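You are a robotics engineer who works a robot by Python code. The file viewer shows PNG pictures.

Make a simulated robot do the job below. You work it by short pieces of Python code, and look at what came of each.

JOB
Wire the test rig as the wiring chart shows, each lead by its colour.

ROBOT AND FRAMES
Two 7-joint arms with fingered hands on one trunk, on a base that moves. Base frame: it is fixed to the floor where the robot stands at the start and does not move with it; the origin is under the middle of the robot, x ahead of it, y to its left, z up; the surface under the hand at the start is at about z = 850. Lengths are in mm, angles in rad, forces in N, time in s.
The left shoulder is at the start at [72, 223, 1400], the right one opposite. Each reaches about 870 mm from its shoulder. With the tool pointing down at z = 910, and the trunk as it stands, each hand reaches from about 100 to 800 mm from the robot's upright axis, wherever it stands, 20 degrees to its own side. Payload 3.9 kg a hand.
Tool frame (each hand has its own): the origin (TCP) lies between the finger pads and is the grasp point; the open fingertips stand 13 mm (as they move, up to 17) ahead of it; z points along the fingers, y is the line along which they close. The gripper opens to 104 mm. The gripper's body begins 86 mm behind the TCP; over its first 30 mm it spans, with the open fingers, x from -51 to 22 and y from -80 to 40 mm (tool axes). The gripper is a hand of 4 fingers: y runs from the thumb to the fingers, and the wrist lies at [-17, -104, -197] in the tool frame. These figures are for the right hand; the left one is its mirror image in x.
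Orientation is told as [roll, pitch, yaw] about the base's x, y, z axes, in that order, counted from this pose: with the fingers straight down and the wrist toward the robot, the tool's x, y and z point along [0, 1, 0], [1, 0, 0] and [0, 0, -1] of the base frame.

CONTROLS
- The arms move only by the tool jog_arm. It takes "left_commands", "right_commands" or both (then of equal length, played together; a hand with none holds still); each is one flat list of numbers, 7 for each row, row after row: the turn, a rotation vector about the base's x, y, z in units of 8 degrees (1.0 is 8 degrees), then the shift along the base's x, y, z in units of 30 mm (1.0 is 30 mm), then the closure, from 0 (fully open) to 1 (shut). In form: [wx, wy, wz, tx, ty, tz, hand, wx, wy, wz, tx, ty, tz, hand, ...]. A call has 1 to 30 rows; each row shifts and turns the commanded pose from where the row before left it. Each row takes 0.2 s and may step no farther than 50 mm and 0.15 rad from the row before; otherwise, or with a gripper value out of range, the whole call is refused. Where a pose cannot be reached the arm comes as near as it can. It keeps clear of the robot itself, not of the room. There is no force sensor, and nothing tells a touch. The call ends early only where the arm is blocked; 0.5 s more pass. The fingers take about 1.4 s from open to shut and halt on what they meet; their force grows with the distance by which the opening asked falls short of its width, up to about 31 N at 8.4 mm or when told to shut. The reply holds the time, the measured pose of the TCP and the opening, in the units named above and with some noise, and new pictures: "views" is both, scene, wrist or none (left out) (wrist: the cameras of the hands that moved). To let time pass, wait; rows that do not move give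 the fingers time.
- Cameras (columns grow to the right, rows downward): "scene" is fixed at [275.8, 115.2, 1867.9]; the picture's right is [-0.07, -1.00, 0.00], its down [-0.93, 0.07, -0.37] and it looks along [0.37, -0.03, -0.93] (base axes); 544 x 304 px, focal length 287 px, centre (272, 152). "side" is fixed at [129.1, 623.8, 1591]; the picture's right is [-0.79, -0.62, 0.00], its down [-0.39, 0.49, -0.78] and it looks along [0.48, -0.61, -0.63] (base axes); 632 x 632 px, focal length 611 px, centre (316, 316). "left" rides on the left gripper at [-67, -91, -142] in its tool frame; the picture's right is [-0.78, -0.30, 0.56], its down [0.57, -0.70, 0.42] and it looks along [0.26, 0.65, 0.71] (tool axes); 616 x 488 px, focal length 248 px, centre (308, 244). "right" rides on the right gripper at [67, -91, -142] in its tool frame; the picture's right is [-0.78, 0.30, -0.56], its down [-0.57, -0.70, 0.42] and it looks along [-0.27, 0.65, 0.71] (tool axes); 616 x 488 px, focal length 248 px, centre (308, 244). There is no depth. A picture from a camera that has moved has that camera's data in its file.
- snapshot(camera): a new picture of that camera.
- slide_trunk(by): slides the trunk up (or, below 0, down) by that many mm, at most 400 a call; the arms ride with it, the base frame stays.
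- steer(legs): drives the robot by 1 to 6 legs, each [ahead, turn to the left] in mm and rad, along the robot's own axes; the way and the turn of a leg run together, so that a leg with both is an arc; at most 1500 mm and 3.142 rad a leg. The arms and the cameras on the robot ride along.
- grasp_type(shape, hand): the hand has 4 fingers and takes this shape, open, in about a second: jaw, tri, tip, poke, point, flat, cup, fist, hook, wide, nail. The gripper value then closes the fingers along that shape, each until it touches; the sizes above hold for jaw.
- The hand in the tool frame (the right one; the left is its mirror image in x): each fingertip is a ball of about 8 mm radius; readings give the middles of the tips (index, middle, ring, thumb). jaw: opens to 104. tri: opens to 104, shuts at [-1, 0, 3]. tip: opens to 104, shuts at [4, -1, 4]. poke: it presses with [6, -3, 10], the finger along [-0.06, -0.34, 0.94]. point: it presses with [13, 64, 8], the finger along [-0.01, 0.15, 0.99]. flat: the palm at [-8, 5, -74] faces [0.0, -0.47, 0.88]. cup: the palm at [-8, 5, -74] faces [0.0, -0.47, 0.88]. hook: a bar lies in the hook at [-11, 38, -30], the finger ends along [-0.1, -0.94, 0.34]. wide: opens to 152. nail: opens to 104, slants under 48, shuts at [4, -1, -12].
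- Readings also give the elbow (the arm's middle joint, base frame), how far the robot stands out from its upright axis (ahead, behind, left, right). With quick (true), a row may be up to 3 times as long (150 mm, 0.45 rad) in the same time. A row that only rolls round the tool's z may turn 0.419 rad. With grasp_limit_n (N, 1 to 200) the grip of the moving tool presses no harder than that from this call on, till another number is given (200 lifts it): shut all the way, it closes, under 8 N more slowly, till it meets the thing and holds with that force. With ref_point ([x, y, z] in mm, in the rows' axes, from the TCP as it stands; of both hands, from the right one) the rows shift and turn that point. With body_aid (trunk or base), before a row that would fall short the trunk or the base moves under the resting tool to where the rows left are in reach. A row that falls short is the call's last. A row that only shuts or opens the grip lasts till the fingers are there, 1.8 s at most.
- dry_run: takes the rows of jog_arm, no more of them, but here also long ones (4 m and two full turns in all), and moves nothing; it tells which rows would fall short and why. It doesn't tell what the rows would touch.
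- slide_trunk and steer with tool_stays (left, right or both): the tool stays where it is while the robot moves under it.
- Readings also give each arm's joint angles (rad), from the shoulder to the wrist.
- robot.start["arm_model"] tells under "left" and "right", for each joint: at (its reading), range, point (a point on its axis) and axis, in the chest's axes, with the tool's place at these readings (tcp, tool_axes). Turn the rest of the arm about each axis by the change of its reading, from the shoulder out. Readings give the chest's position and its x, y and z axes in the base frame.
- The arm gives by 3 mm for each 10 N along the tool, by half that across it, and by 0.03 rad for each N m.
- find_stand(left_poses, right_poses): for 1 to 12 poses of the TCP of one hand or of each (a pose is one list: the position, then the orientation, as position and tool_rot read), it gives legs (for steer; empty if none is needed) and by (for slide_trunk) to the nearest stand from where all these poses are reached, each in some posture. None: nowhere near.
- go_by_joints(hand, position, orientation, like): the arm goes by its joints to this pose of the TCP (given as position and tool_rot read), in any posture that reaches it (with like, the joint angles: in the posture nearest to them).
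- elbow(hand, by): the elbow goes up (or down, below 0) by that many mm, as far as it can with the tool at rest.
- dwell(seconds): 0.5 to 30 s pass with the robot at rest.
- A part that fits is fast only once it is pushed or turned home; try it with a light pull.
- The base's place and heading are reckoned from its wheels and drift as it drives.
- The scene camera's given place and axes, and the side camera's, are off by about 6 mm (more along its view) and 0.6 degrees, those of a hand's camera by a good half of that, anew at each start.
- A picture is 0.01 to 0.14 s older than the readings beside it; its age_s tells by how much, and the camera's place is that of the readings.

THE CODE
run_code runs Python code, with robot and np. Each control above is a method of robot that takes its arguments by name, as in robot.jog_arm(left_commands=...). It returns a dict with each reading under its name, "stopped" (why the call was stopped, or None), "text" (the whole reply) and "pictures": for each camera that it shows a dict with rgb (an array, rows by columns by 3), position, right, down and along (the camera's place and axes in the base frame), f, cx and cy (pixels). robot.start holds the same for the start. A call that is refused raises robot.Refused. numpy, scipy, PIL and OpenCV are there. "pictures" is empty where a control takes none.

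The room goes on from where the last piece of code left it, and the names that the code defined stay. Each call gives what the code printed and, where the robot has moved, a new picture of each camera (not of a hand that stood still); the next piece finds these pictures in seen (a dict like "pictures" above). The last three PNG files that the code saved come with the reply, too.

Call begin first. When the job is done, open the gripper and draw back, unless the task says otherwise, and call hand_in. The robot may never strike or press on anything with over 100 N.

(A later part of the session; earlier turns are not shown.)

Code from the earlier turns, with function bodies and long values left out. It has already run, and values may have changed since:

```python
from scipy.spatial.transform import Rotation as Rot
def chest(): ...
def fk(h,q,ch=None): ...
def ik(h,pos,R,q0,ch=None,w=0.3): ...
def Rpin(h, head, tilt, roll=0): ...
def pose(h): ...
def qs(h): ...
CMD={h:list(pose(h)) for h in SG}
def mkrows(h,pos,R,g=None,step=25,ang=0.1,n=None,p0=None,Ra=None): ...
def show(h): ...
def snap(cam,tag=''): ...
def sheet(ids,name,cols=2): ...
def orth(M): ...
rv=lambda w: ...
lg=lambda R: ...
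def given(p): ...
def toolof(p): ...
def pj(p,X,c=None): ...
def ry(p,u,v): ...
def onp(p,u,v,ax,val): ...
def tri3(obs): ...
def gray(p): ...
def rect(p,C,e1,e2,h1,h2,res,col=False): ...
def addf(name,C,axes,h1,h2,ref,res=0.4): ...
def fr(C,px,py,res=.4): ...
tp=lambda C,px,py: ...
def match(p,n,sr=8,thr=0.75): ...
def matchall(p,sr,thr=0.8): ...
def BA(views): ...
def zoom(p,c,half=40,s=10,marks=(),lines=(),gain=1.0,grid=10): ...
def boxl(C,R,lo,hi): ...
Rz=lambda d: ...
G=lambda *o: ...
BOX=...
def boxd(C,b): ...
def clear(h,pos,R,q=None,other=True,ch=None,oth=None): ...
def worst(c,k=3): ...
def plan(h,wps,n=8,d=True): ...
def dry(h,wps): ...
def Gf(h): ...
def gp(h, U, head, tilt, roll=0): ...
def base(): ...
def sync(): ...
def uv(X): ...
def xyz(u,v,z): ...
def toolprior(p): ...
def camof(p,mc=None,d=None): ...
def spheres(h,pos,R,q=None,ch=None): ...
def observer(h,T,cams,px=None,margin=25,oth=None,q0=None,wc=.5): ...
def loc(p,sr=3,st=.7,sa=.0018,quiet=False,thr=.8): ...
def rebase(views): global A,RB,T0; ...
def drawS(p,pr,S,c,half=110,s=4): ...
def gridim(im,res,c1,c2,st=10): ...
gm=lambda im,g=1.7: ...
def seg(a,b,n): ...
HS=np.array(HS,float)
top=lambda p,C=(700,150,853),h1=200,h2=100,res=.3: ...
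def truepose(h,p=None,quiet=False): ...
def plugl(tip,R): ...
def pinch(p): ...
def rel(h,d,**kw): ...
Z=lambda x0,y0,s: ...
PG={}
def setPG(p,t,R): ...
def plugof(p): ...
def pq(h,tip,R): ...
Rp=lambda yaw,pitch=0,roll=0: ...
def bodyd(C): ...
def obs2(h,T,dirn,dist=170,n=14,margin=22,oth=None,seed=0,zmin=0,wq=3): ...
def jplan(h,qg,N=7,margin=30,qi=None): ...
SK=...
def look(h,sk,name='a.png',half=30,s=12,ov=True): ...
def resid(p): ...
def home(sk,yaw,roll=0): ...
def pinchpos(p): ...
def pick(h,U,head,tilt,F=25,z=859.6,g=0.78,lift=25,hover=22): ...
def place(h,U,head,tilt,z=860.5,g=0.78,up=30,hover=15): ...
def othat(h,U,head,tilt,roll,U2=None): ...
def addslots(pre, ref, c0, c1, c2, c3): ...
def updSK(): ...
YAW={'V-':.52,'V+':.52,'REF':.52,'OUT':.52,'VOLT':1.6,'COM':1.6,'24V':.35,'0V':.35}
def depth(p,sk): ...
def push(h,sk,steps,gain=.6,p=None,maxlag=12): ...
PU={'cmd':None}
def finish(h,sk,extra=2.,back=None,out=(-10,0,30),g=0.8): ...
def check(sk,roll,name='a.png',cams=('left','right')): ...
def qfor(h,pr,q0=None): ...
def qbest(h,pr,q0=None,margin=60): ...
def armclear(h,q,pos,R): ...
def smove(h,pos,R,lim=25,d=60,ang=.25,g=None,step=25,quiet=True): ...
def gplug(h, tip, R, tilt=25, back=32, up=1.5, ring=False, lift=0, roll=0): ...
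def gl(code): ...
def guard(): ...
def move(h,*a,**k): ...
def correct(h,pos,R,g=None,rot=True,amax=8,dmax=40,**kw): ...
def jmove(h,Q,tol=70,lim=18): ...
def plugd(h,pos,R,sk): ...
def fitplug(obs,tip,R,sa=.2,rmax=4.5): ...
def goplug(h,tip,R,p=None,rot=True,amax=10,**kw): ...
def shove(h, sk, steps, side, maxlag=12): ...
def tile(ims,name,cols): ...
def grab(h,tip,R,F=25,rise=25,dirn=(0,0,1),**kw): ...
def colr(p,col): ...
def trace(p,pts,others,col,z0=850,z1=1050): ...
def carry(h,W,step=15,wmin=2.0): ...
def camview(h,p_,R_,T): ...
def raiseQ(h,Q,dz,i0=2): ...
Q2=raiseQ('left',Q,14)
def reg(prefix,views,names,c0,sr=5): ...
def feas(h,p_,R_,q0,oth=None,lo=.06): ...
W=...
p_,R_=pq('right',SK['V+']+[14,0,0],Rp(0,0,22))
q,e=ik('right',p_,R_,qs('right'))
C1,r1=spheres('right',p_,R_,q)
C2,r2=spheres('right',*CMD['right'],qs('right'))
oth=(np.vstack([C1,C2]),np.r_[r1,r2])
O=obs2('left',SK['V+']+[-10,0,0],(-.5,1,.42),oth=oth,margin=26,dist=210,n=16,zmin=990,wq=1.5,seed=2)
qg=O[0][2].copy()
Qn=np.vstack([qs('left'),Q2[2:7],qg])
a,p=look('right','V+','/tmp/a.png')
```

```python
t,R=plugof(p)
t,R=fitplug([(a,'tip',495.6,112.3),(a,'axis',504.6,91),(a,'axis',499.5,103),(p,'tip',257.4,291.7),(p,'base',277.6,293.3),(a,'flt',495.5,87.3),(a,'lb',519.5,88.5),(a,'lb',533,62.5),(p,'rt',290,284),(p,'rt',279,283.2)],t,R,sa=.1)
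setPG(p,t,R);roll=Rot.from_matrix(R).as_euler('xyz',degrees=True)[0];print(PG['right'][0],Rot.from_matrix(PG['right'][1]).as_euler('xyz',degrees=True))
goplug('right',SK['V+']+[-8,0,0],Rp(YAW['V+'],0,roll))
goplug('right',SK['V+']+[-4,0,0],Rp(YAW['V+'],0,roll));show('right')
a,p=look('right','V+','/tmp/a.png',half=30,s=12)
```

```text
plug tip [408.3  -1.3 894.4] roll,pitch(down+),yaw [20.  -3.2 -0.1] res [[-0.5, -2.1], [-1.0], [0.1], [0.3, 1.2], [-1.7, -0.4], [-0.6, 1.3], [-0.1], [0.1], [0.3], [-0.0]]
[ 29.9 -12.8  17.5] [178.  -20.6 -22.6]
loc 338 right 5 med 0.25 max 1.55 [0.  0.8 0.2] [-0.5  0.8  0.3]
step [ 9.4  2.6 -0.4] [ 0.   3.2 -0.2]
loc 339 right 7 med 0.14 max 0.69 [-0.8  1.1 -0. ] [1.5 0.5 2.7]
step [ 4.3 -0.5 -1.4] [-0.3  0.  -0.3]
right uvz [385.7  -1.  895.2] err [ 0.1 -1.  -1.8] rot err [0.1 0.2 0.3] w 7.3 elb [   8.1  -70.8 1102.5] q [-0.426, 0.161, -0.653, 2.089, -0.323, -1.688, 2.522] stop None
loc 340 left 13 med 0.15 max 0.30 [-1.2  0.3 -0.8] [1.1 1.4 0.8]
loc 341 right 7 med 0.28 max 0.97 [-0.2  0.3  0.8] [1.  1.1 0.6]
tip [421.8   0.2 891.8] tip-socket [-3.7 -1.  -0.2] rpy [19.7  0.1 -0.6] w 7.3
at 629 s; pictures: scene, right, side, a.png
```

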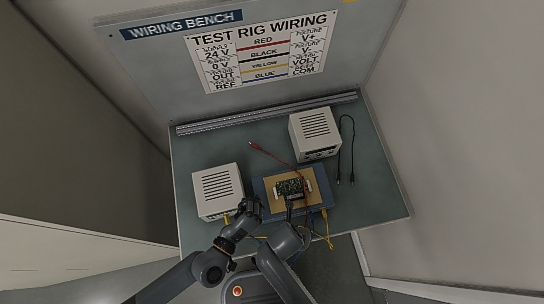

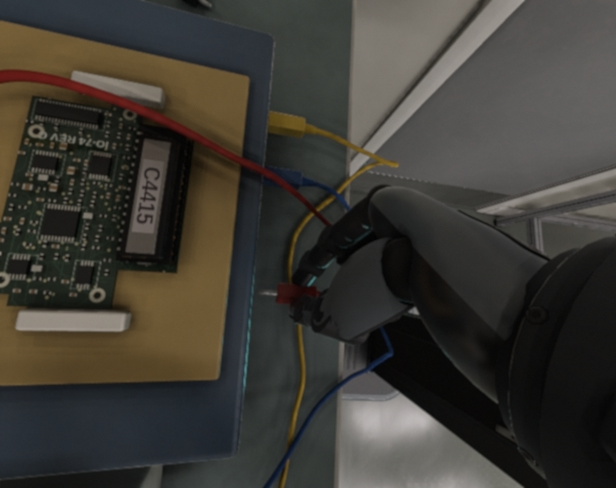

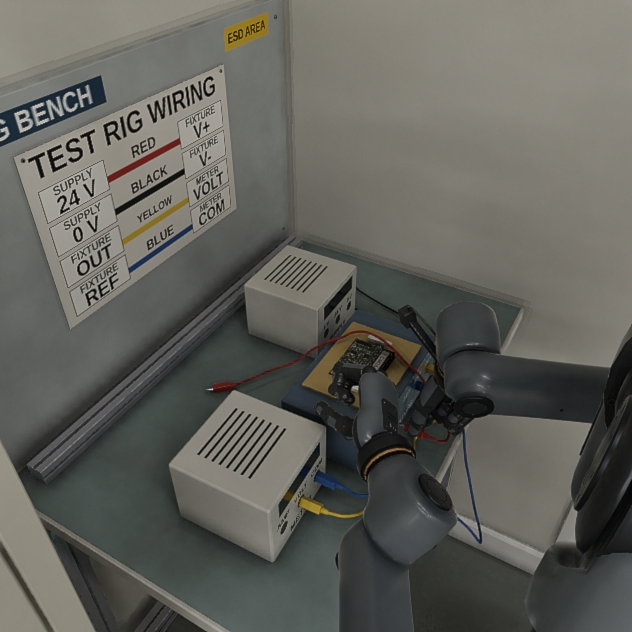

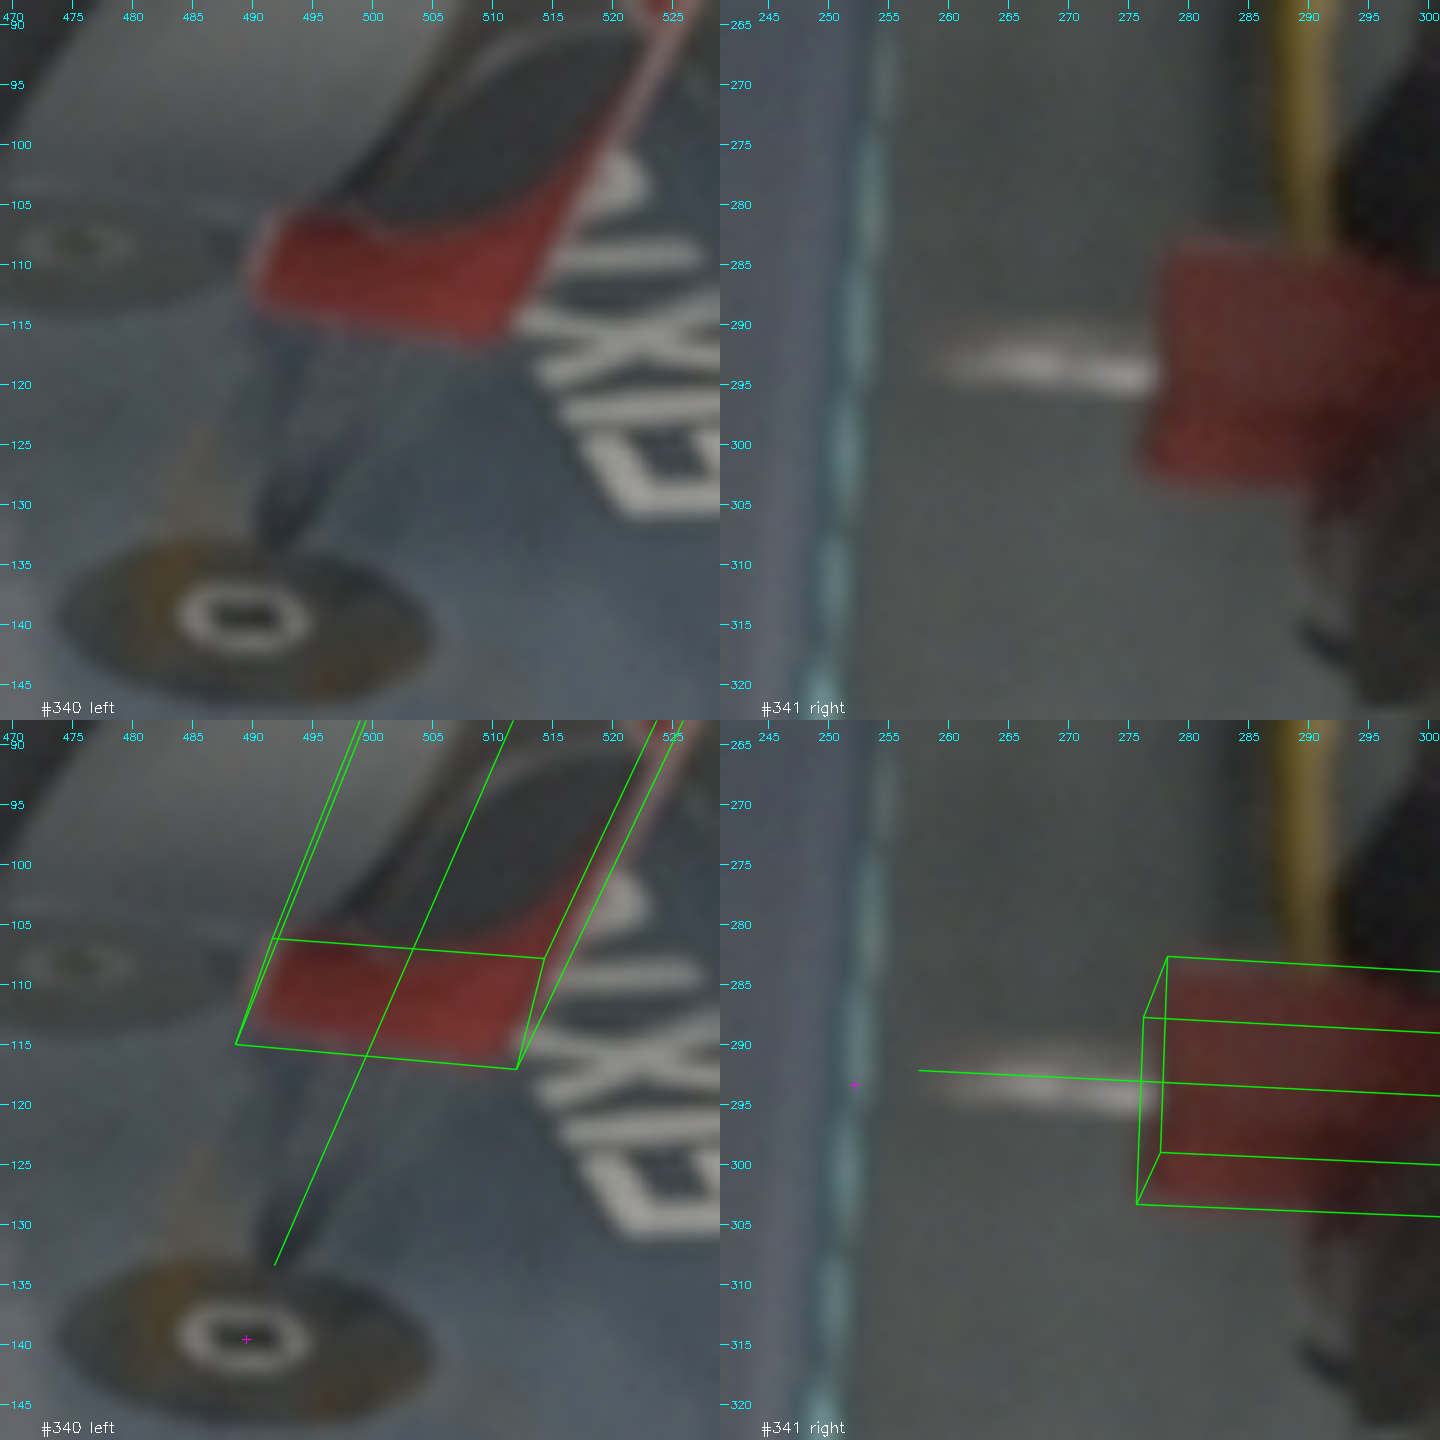

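```python
def enter(h,sk,roll,yaw=0):
    goplug(h,SK[sk]+[-2,0,0],Rp(YAW[sk]+yaw,0,roll),rot=False)
    goplug(h,SK[sk]+[-.8,0,0],Rp(YAW[sk]+yaw,0,roll),rot=False)
    PU['cmd']=None
    return push(h,sk,[2,3],gain=.8,maxlag=3)
p=enter('right','V+',roll)
e=depth(p,'V+');assert PU['cmd']-e[0]<2,'early resistance'
p=push('right','V+',[2.5],gain=.5)
move('right',g=1.0,grasp_limit_n=200,n=2,quiet=True)
p=shove('right','V+',[3,3,2.5],[(.8,.2),(1.3,.4),(1.2,.4)])
a,p=look('right','V+','/tmp/a.png',half=30,s=12)
```

```text
loc 342 right 7 med 0.28 max 0.95 [-0.2  0.3  0.8] [0.9 1.1 0.6]
step [1.7 1.  0.2] [0. 0. 0.]
loc 343 right 7 med 0.32 max 0.85 [-0.3 -0.4 -0.1] [0.8 1.6 0.7]
step [ 2.2 -0.1  0.3] [0. 0. 0.]
cmd 1.1 hand depth [1.5 0.1 0.5] lag -0.4 w 7.3 chest [32.5, 177.1, 1371.5] 7
cmd 4.1 hand depth [3.5 0.2 0.3] lag 0.6 w 6.6 chest [31.2, 176.8, 1372.3] 9
cmd 6.6 hand depth [ 5.3 -0.4 -0.4] lag 1.3 w 5.6 chest [31.0, 176.7, 1372.3] 9
cmd 9.6 hand depth [ 8.6 -1.2 -0.7] lag 1.0 thumb [-2.3, -11.7, 1.8] index [7.1, 8.0, 4.1] 9
cmd 12.6 hand depth [ 9.   0.  -0.9] lag 3.6 thumb [-2.3, -11.7, 1.8] index [7.1, 8.0, 4.1] 9
cmd 15.1 hand depth [10.1  0.9 -0. ] lag 5.0 thumb [-1.2, -11.1, 2.8] index [7.2, 9.6, 4.4] 9
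loc 352 left 12 med 0.12 max 0.36 [-1.  -0.1 -0.1] [-0.9  1.4  0.4]
loc 353 right 9 med 0.21 max 1.17 [-0.6  0.8 -0.2] [0.4 1.2 1.7]
tip [435.7   2.  892. ] tip-socket [10.1  0.9 -0. ] rpy [19.7  0.4 -0.7] w 4.5
at 636 s; pictures: scene, right, side, a.png
```

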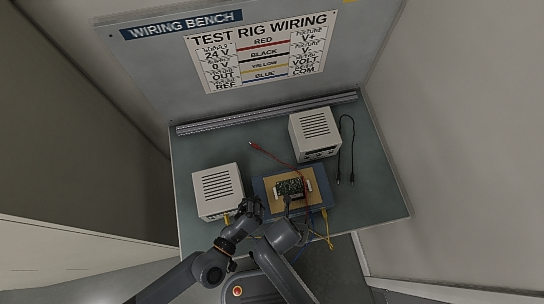

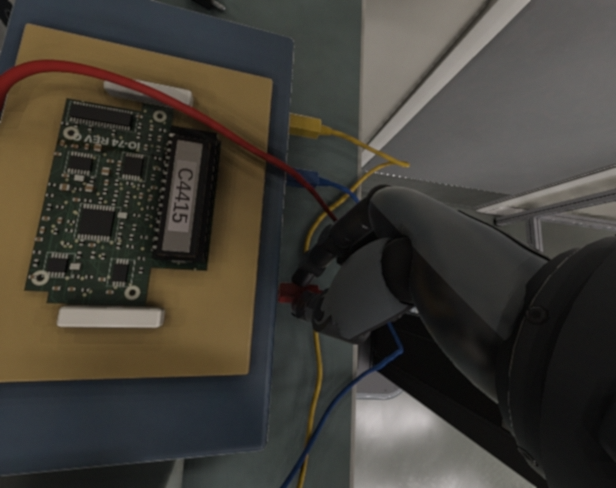

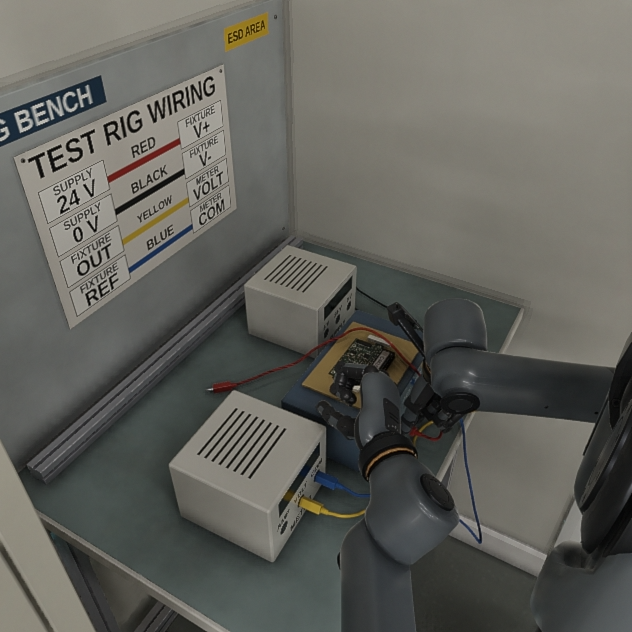

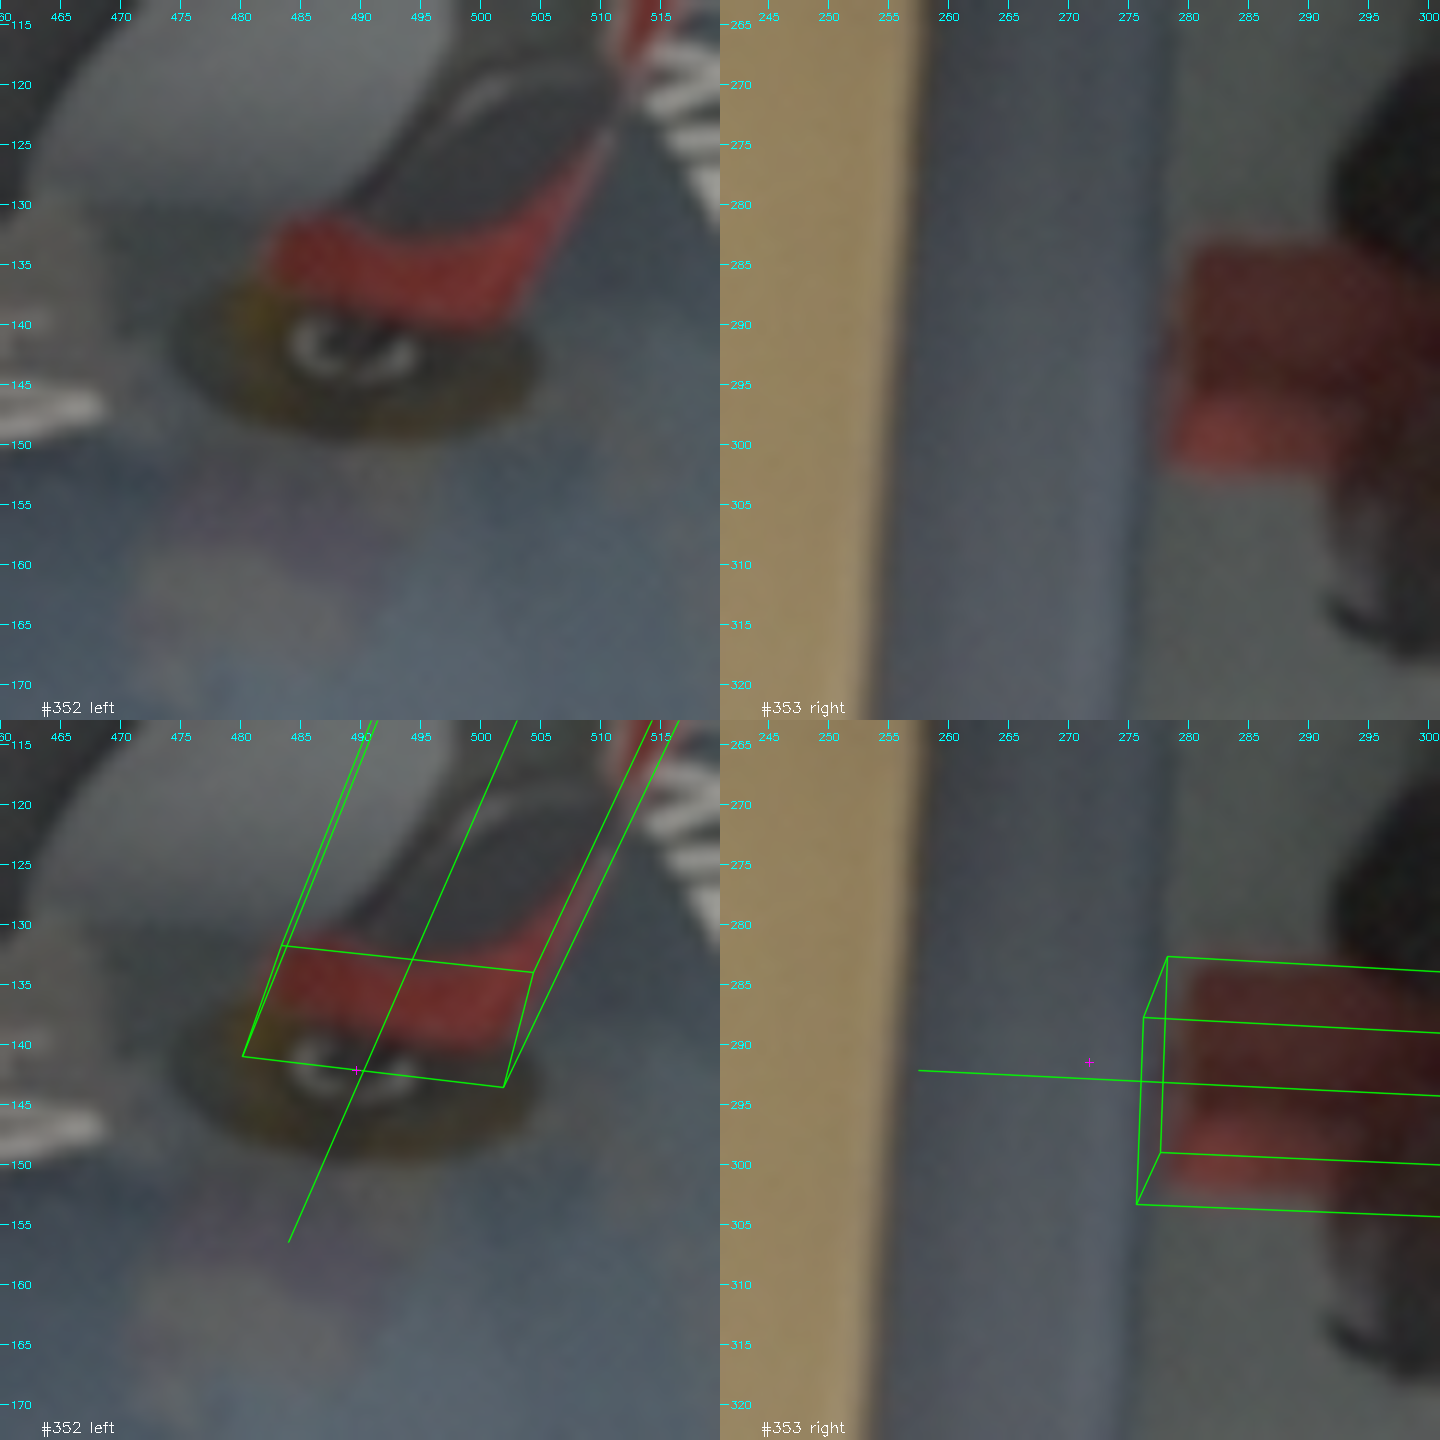

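```python
p=shove('right','V+',[2,2,2,1.5],[(1.2,.4),(.6,.2),(0,0),(0,0)],maxlag=10)
a,p=look('right','V+','/tmp/a.png',half=30,s=12)
```

```text
cmd 17.1 hand depth [10.9  1.3 -0.2] lag 6.3 thumb [-1.2, -11.1, 2.8] index [7.2, 9.6, 4.4] 9
cmd 19.1 hand depth [11.5  1.2  0.1] lag 7.6 thumb [-1.2, -11.1, 2.8] index [7.2, 9.6, 4.4] 9
cmd 21.1 hand depth [15.5  1.2  0. ] lag 5.7 thumb [0.0, -10.7, 1.9] index [7.2, 9.6, 4.4] 10
loc 357 left 11 med 0.12 max 0.37 [-0.5 -0.2 -0.5] [-0.6  1.5 -0.3]
loc 358 right 10 med 0.43 max 4.16 [-0.1 -0.3 -0.3] [-1.6 -1.3  3.1]
tip [441.    2.3 892. ] tip-socket [15.5  1.1  0. ] rpy [19.4  0.3 -0.8] w 4.7
at 638 s; pictures: scene, right, side, a.png
```

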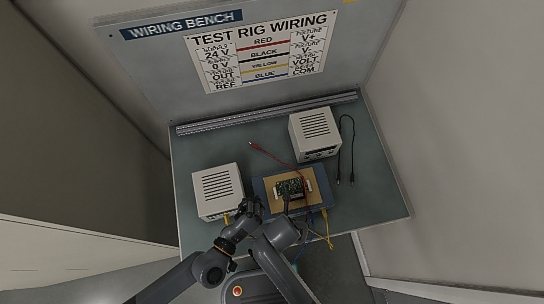

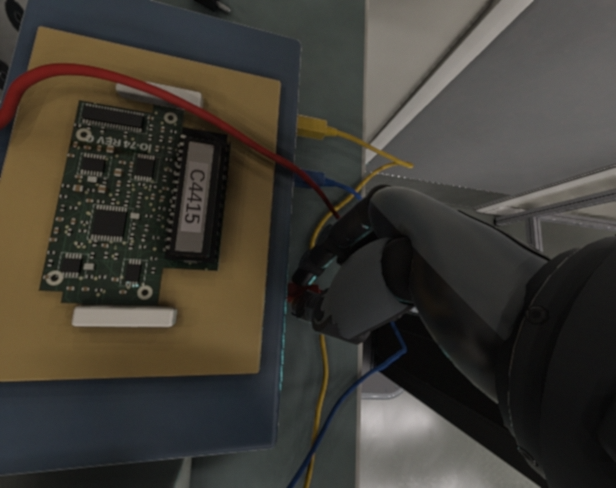

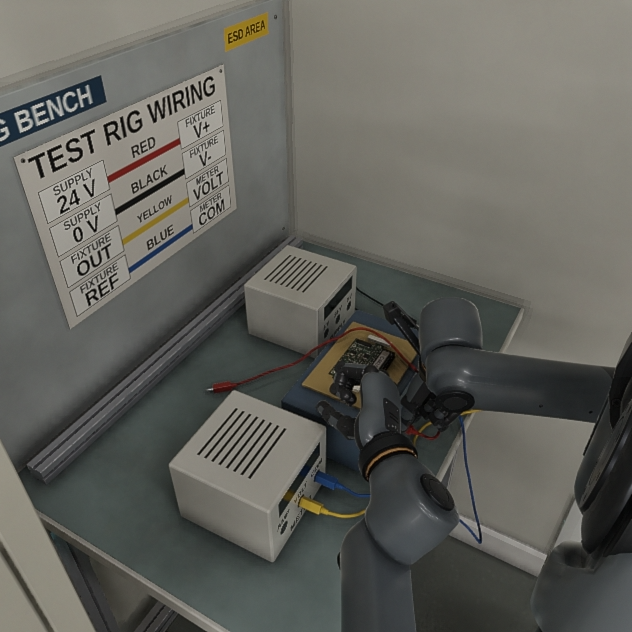

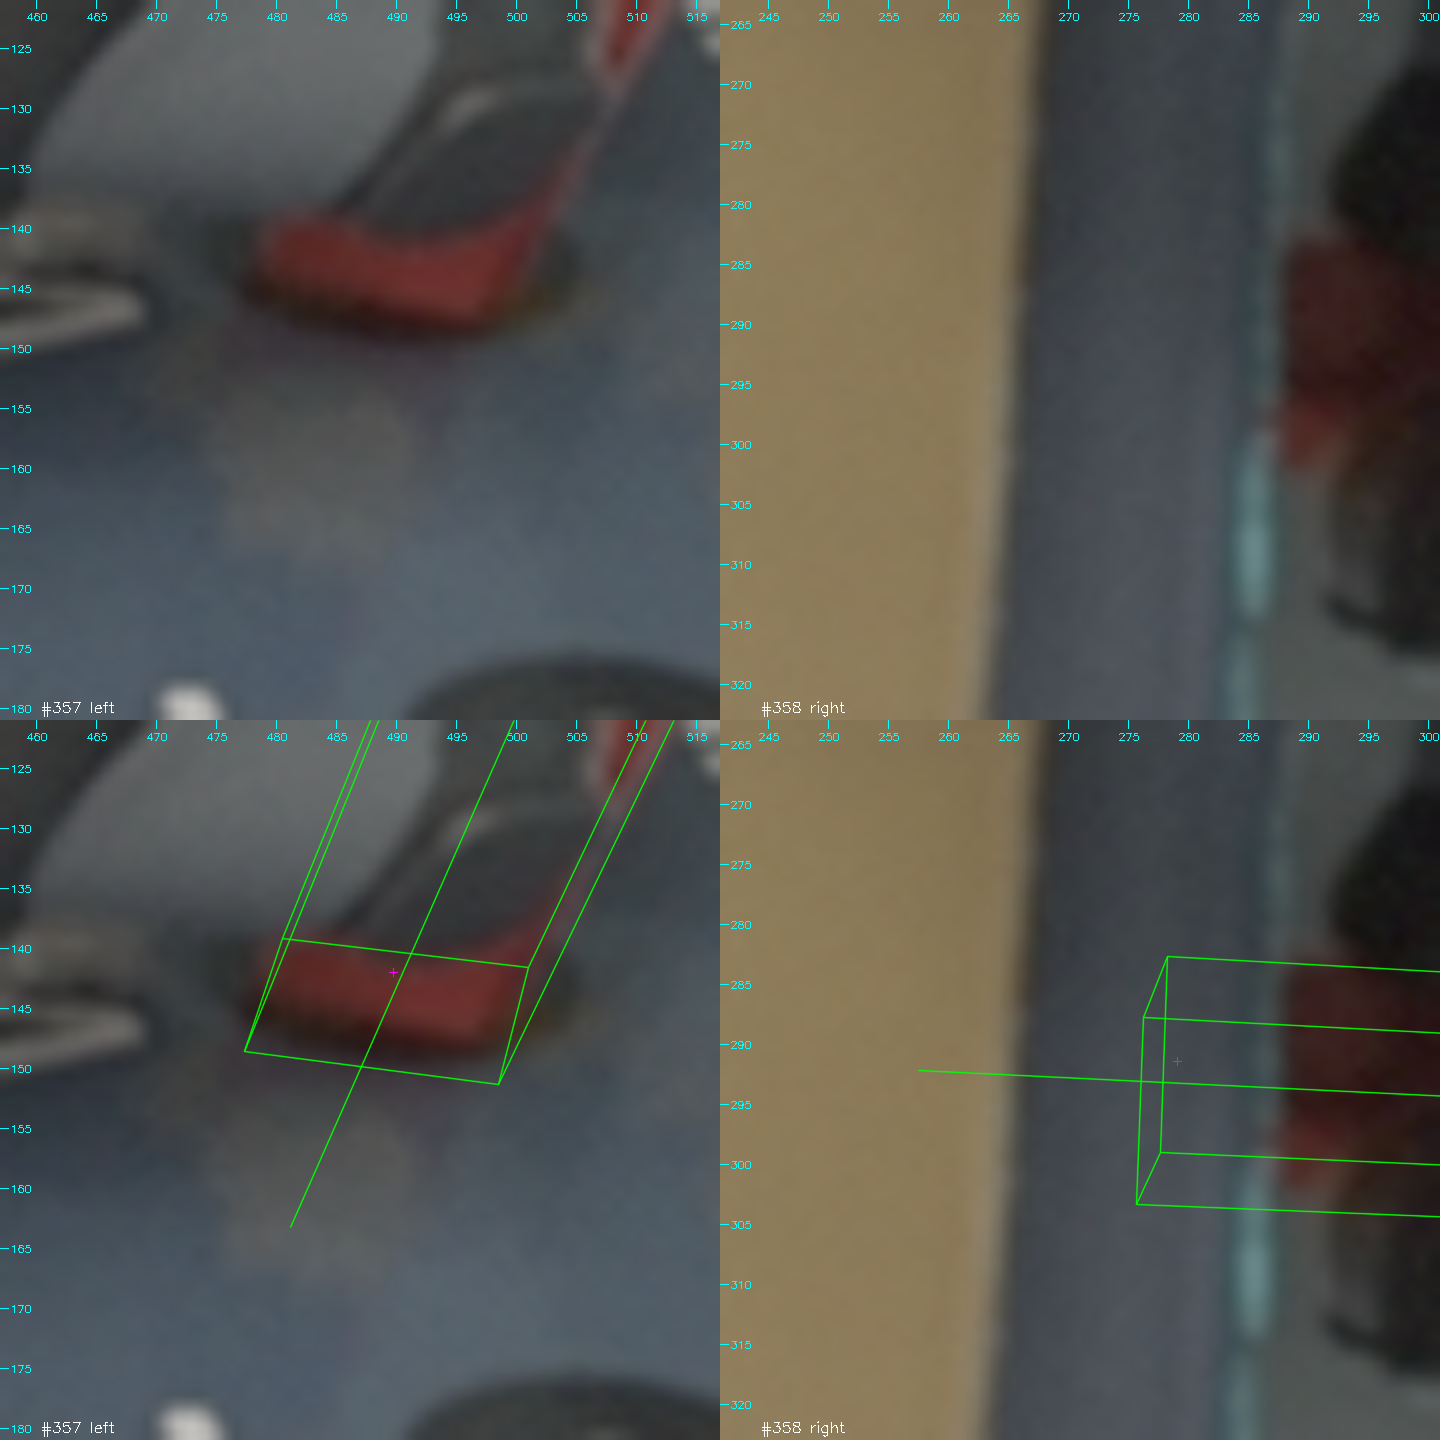

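```python
finish('right','V+',extra=2.5,out=(-8,-4,32),g=0.83)
V=check('V+',20,'/tmp/a.png')
```

```text
pressed [15.7  1.3  0.4] lag 7.9
unloaded [14.4  1.7  0.8]
pulled 2.5 [13.7  2.1  1.1]
loc 362 left 12 med 0.15 max 0.32 [-0.4  0.8  0.5] [ 0.2  0.7 -0.8]
loc 363 right 12 med 0.22 max 2.38 [-0.6 -0.7  0.8] [1.9 2.4 2.7]
at 643 s; pictures: scene, right, side, a.png
```

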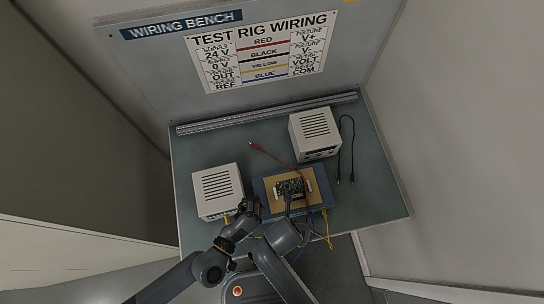

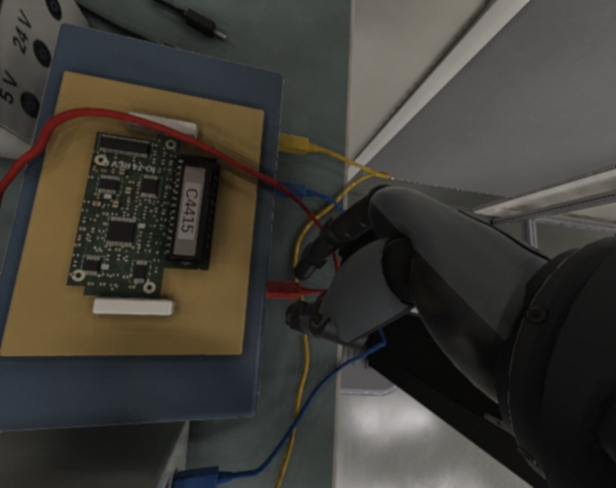

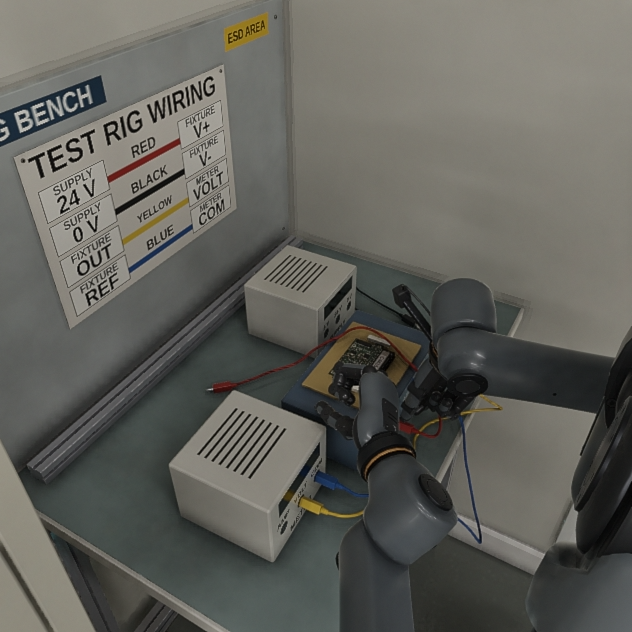

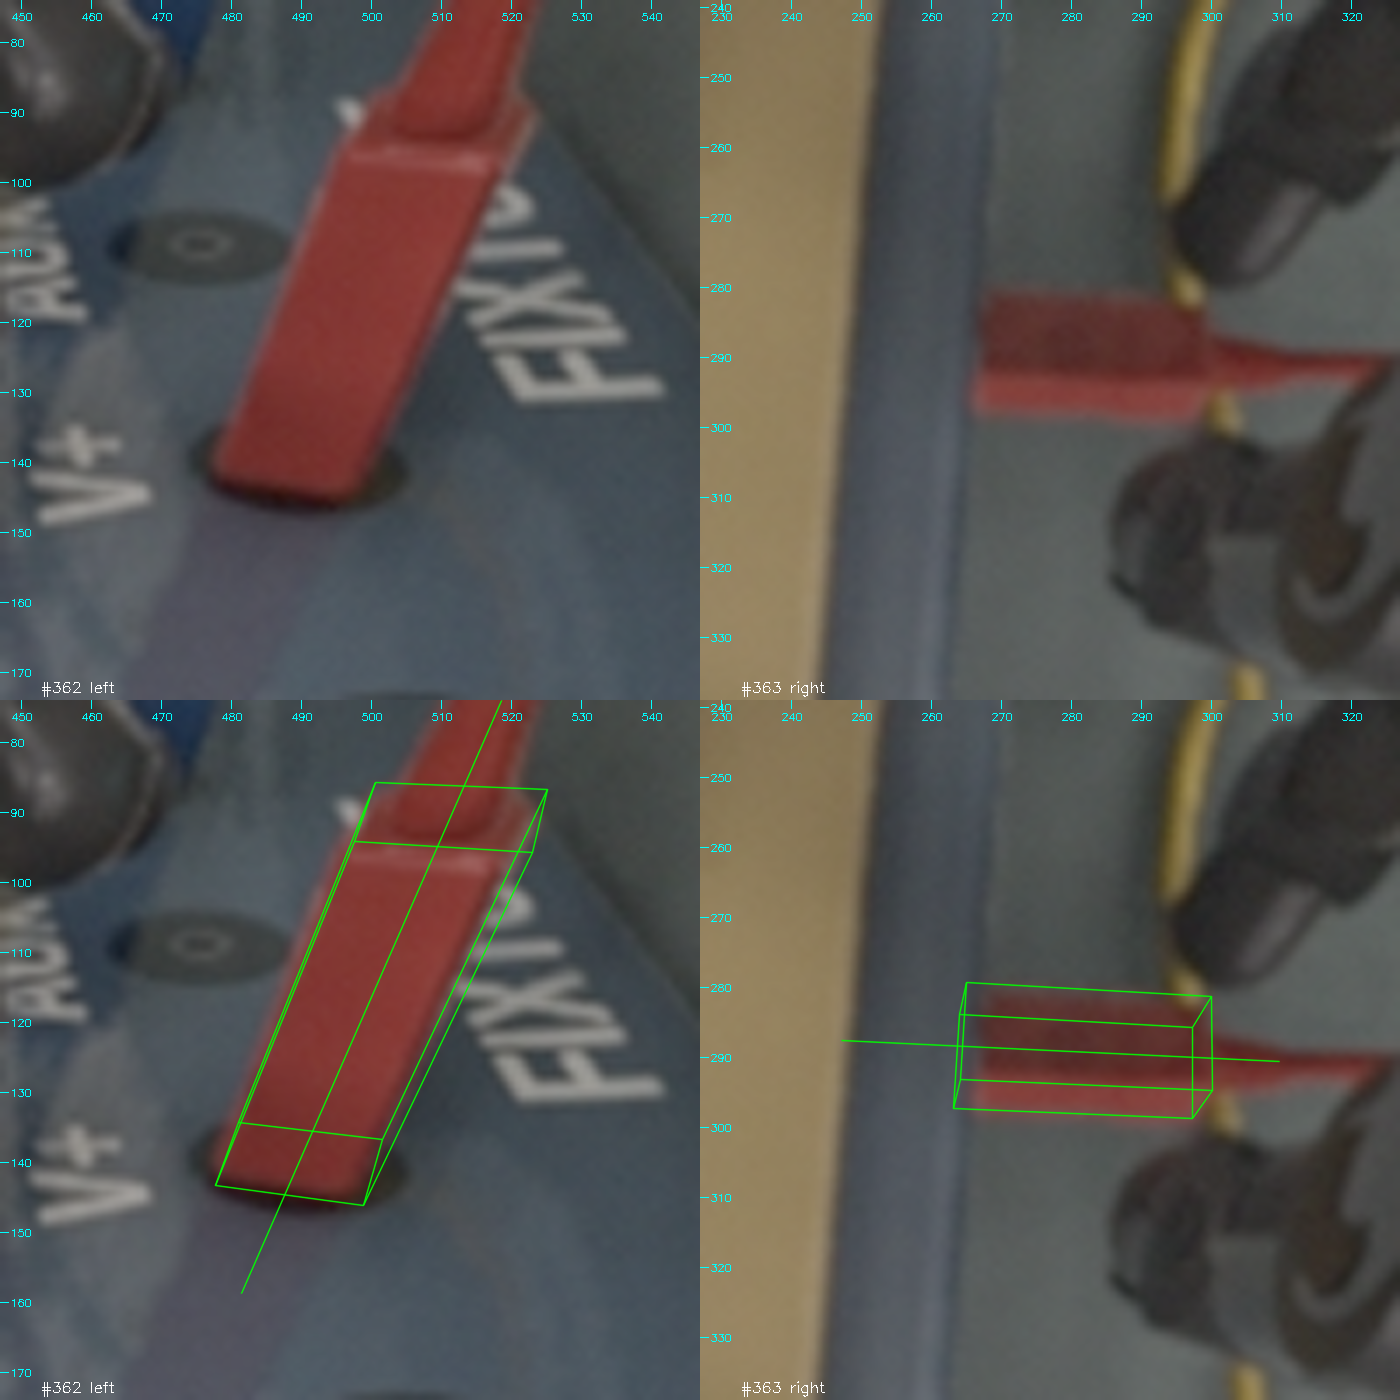

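```python
S24=SK['24V'];res=[]
def sph2(pos,R,op=0):
    S=HS.copy();S[0,1]-=3.5-op;S[1,1]+=3.2-op;S[2,1]-=3-op;S[11,1]+=3-op;S[3,1]-=2.5-op;S[12,1]+=2.5-op;S[13,1]+=2-op
    return uv(pos+S[:,:3]@R.T),S[:,3]
for tilt in (15,20,25,30,35):
  for b_ in (10,12,14,16,18):
    for rho in (45,55,65,75):
      m={}
      for dep,psi in ((-2,5.5),(6,4.5),(15,0)):
        Rk=Rp(.35+psi,0,rho);p_,R_=gplug('right',S24+Rk@[dep,0,0],Rk,tilt=tilt,back=14+b_,up=3.6);C,r=sph2(p_,R_)
        for k_ in ('fix','sup','table'):
            d_=boxd(C,BOX[k_])-r;i=int(d_.argmin())
            if d_[i]<m.get(k_,(1e9,))[0]: m[k_]=(round(float(d_[i]),1),i,dep)
      res.append((min(m['fix'][0],m['sup'][0],m['table'][0]-3),tilt,b_,rho,m))
res.sort(key=lambda x:-x[0])
for r_ in res[:22]: print(r_)
W=[gp('right',(395,-20,985),10,25,22),gp('right',(470,-110,1040),10,25,18),gp('right',(590,-190,1030),10,22,25)]
plan('right',W)
```

```text
(4.0, 25, 14, 75, {'fix': (4.0, 1, -2), 'sup': (4.6, 1, 15), 'table': (7.9, 6, 15)})
(4.0, 30, 14, 75, {'fix': (4.0, 1, -2), 'sup': (4.6, 1, 15), 'table': (7.7, 6, -2)})
(4.0, 35, 14, 75, {'fix': (4.0, 1, -2), 'sup': (4.6, 1, 15), 'table': (7.5, 6, 15)})
(3.8, 20, 14, 75, {'fix': (4.1, 1, -2), 'sup': (3.8, 12, 15), 'table': (7.9, 6, -2)})
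(3.0, 15, 16, 75, {'fix': (3.0, 1, -2), 'sup': (3.2, 16, 15), 'table': (7.9, 6, -2)})
(2.9, 20, 16, 75, {'fix': (2.9, 1, -2), 'sup': (5.8, 12, 15), 'table': (7.9, 6, -2)})
(2.9, 25, 16, 75, {'fix': (2.9, 1, -2), 'sup': (6.6, 1, 15), 'table': (7.9, 6, 15)})
(2.8, 30, 16, 75, {'fix': (2.8, 1, -2), 'sup': (6.6, 1, 15), 'table': (7.7, 6, -2)})
(2.8, 35, 16, 75, {'fix': (2.8, 1, -2), 'sup': (6.6, 1, 15), 'table': (7.5, 6, 15)})
(2.6, 25, 12, 55, {'fix': (2.8, 1, -2), 'sup': (2.6, 1, 15), 'table': (20.1, 4, 15)})
(2.6, 25, 12, 65, {'fix': (4.0, 1, -2), 'sup': (2.6, 1, 15), 'table': (14.9, 4, 15)})
(2.6, 25, 12, 75, {'fix': (5.4, 1, -2), 'sup': (2.6, 1, 15), 'table': (7.9, 6, 15)})
(2.6, 30, 12, 55, {'fix': (2.7, 11, -2), 'sup': (2.6, 1, 15), 'table': (19.7, 4, 15)})
(2.6, 30, 12, 65, {'fix': (4.0, 1, -2), 'sup': (2.6, 1, 15), 'table': (14.6, 4, -2)})
(2.6, 30, 12, 75, {'fix': (5.3, 1, -2), 'sup': (2.6, 1, 15), 'table': (7.7, 6, -2)})
(2.6, 35, 12, 65, {'fix': (3.9, 1, -2), 'sup': (2.6, 1, 15), 'table': (14.3, 6, 15)})
(2.6, 35, 12, 75, {'fix': (5.3, 1, -2), 'sup': (2.6, 1, 15), 'table': (7.5, 6, 15)})
(2.5, 20, 14, 65, {'fix': (2.5, 1, -2), 'sup': (3.8, 12, 15), 'table': (15.1, 4, 15)})
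(2.5, 25, 14, 65, {'fix': (2.5, 1, -2), 'sup': (4.6, 1, 15), 'table': (14.9, 4, 15)})
(2.4, 30, 14, 65, {'fix': (2.4, 1, -2), 'sup': (4.6, 1, 15), 'table': (14.6, 4, -2)})
(2.4, 35, 14, 65, {'fix': (2.4, 1, -2), 'sup': (4.6, 1, 15), 'table': (14.3, 6, 15)})
(2.2, 15, 18, 75, {'fix': (2.2, 1, -2), 'sup': (5.2, 16, 15), 'table': (7.9, 6, -2)})
right q [-0.43, 0.32, -0.68, 2.38, -0.33, -1.76, 2.31] e 0.0 elb [   0.4 -115.7 1109.8] min clear [(16.3, 'fix', 1), (27.4, 'pcb', 1), (51.3, 'arm', 36)]
right q [-0.17, 0.34, -0.36, 2.34, -0.11, -1.92, 2.11] e 0.0 elb [  81.7 -140.7 1096.2] min clear [(35.4, 'pcb', 0), (47.0, 'fix', 0), (77.6, 'arm', 14)]
right q [0.21, 0.38, -0.09, 1.86, 0.21, -1.85, 1.94] e 0.0 elb [ 197.5 -165.7 1115.8] min clear [(54.5, 'sup', 0), (69.7, 'pcb', 0), (84.8, 'fix', 0)]
every row is in reach
at 643 s; pictures: scene, side
```

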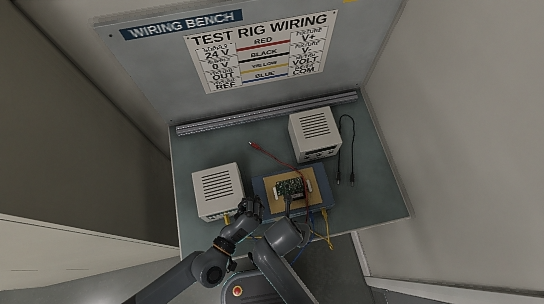

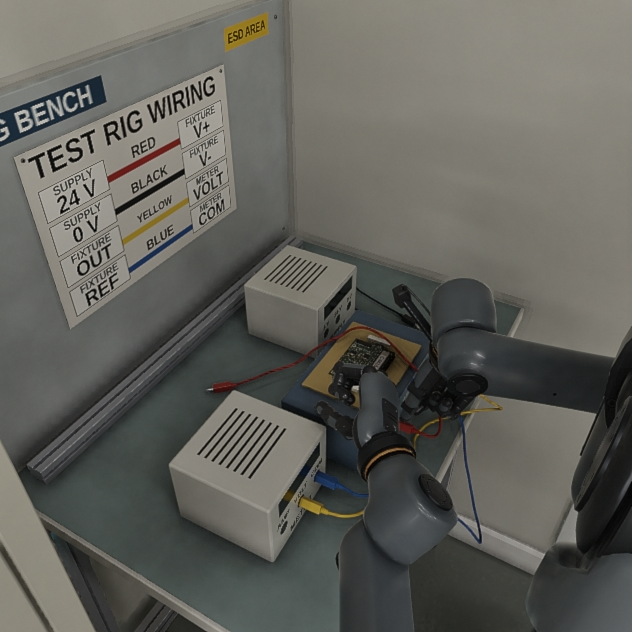

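```python
W=[gp('right',(392,-8,990),10,25,22),gp('right',(420,-40,1040),15,25,22),gp('right',(500,-130,1050),10,25,20),gp('right',(590,-190,1030),10,22,25)]
plan('right',W)
for w_ in W: smove('right',*w_)
g1=loc(snap('right'));show('right')
smove('right',*gp('right',(585,-215,1010),5,22,50),quiet=False);g2=loc(snap('right'))
Rk=Rp(5,0,75)
Wt=[gplug('right',S24+[-12,-25,60],Rk,back=29.5,up=3.6),gplug('right',S24+[-2,0,0],Rk,back=29.5,up=3.6),gplug('right',S24+[20,0,0],Rp(0,0,75),back=29.5,up=3.6)]
plan('right',Wt)
def boxl(k):
    o,M,lo,hi=BOX[k];c=lambda a,b,d:o+M@np.array([(lo,hi)[a][0],(lo,hi)[b][1],(lo,hi)[d][2]],float)
    E=[((a,b,0),(a,b,1)) for a in(0,1) for b in(0,1)]+[((a,0,d),(a,1,d)) for a in(0,1) for d in(0,1)]+[((0,b,d),(1,b,d)) for b in(0,1) for d in(0,1)]
    return [(c(*e0),c(*e1)) for e0,e1 in E]
X=np.array([590,-172,905.])
tile([zoom(x,pj(x,X),70,5,gain=1.6,lines=l,marks=m) for l,m in (([],[]),(boxl('fix'),[S24,SK['0V']])) for x in (g1,g2)],'/tmp/a.png',2)
```

```text
right q [-0.42, 0.3, -0.72, 2.39, -0.36, -1.79, 2.33] e 0.0 elb [   2.5 -111.3 1108. ] min clear [(16.8, 'fix', 1), (27.8, 'pcb', 1), (50.9, 'arm', 36)]
right q [-0.29, 0.31, -0.56, 2.47, -0.21, -1.93, 2.15] e 0.0 elb [  41.9 -122.2 1098.1] min clear [(45.1, 'pcb', 0), (54.4, 'fix', 0), (61.6, 'arm', 14)]
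right q [-0.07, 0.32, -0.25, 2.26, -0.02, -1.94, 2.05] e 0.0 elb [ 114.5 -141.3 1094.7] min clear [(71.9, 'pcb', 0), (92.7, 'arm', 1), (92.8, 'fix', 0)]
right q [0.21, 0.37, -0.08, 1.85, 0.2, -1.85, 1.93] e 0.0 elb [ 198.2 -162.3 1114.6] min clear [(54.5, 'sup', 0), (80.4, 'pcb', 0), (87.3, 'fix', 0)]
every row is in reach
loc 364 right 14 med 0.09 max 0.39 [0.5 0.1 0.3] [-0.3  0.8  1.5]
right uvz [ 584.9 -191.4 1030.5] err [-0.3 -0.1 -1.2] rot err [0.1 0.1 0.3] w 17.6 elb [ 201.7 -148.7 1107.8] q [0.216, 0.312, -0.042, 1.845, 0.145, -1.861, 1.874] stop None
right uvz [ 580.  -216.9 1009.7] err [-0.1 -0.4 -1.6] rot err [0.1 0.2 0.5] w 17.6 elb [ 222.7 -145.1 1116.2] q [0.291, 0.272, 0.276, 1.648, 0.475, -1.922, 1.794] stop None
[(34.0, 'sup', 3), (75.9, 'fix', 0), (89.3, 'wall', 37)]
loc 365 right 18 med 0.11 max 0.83 [-0.1  0.3 -0.5] [1.9 0.8 0.5]
right q [0.36, 0.26, 0.47, 1.31, 0.71, -1.94, 1.79] e 0.0 elb [ 241.7 -145.8 1123.6] min clear [(26.5, 'wall', 37), (27.3, 'sup', 0), (32.6, 'fix', 0)]
right q [0.38, 0.23, 0.41, 1.13, 0.68, -1.77, 1.72] e 0.0 elb [ 248.  -137.8 1124. ] min clear [(3.0, 'fix', 1), (7.9, 'table', 6), (21.6, 'sup', 12)]
right q [0.41, 0.22, 0.42, 1.1, 0.67, -1.71, 1.79] e 0.0 elb [ 255.9 -132.7 1126.5] min clear [(-0.1, 'sup', 1), (5.0, 'fix', 1), (7.9, 'table', 6)]
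every row is in reach
at 653 s; pictures: scene, right, side, a.png
```

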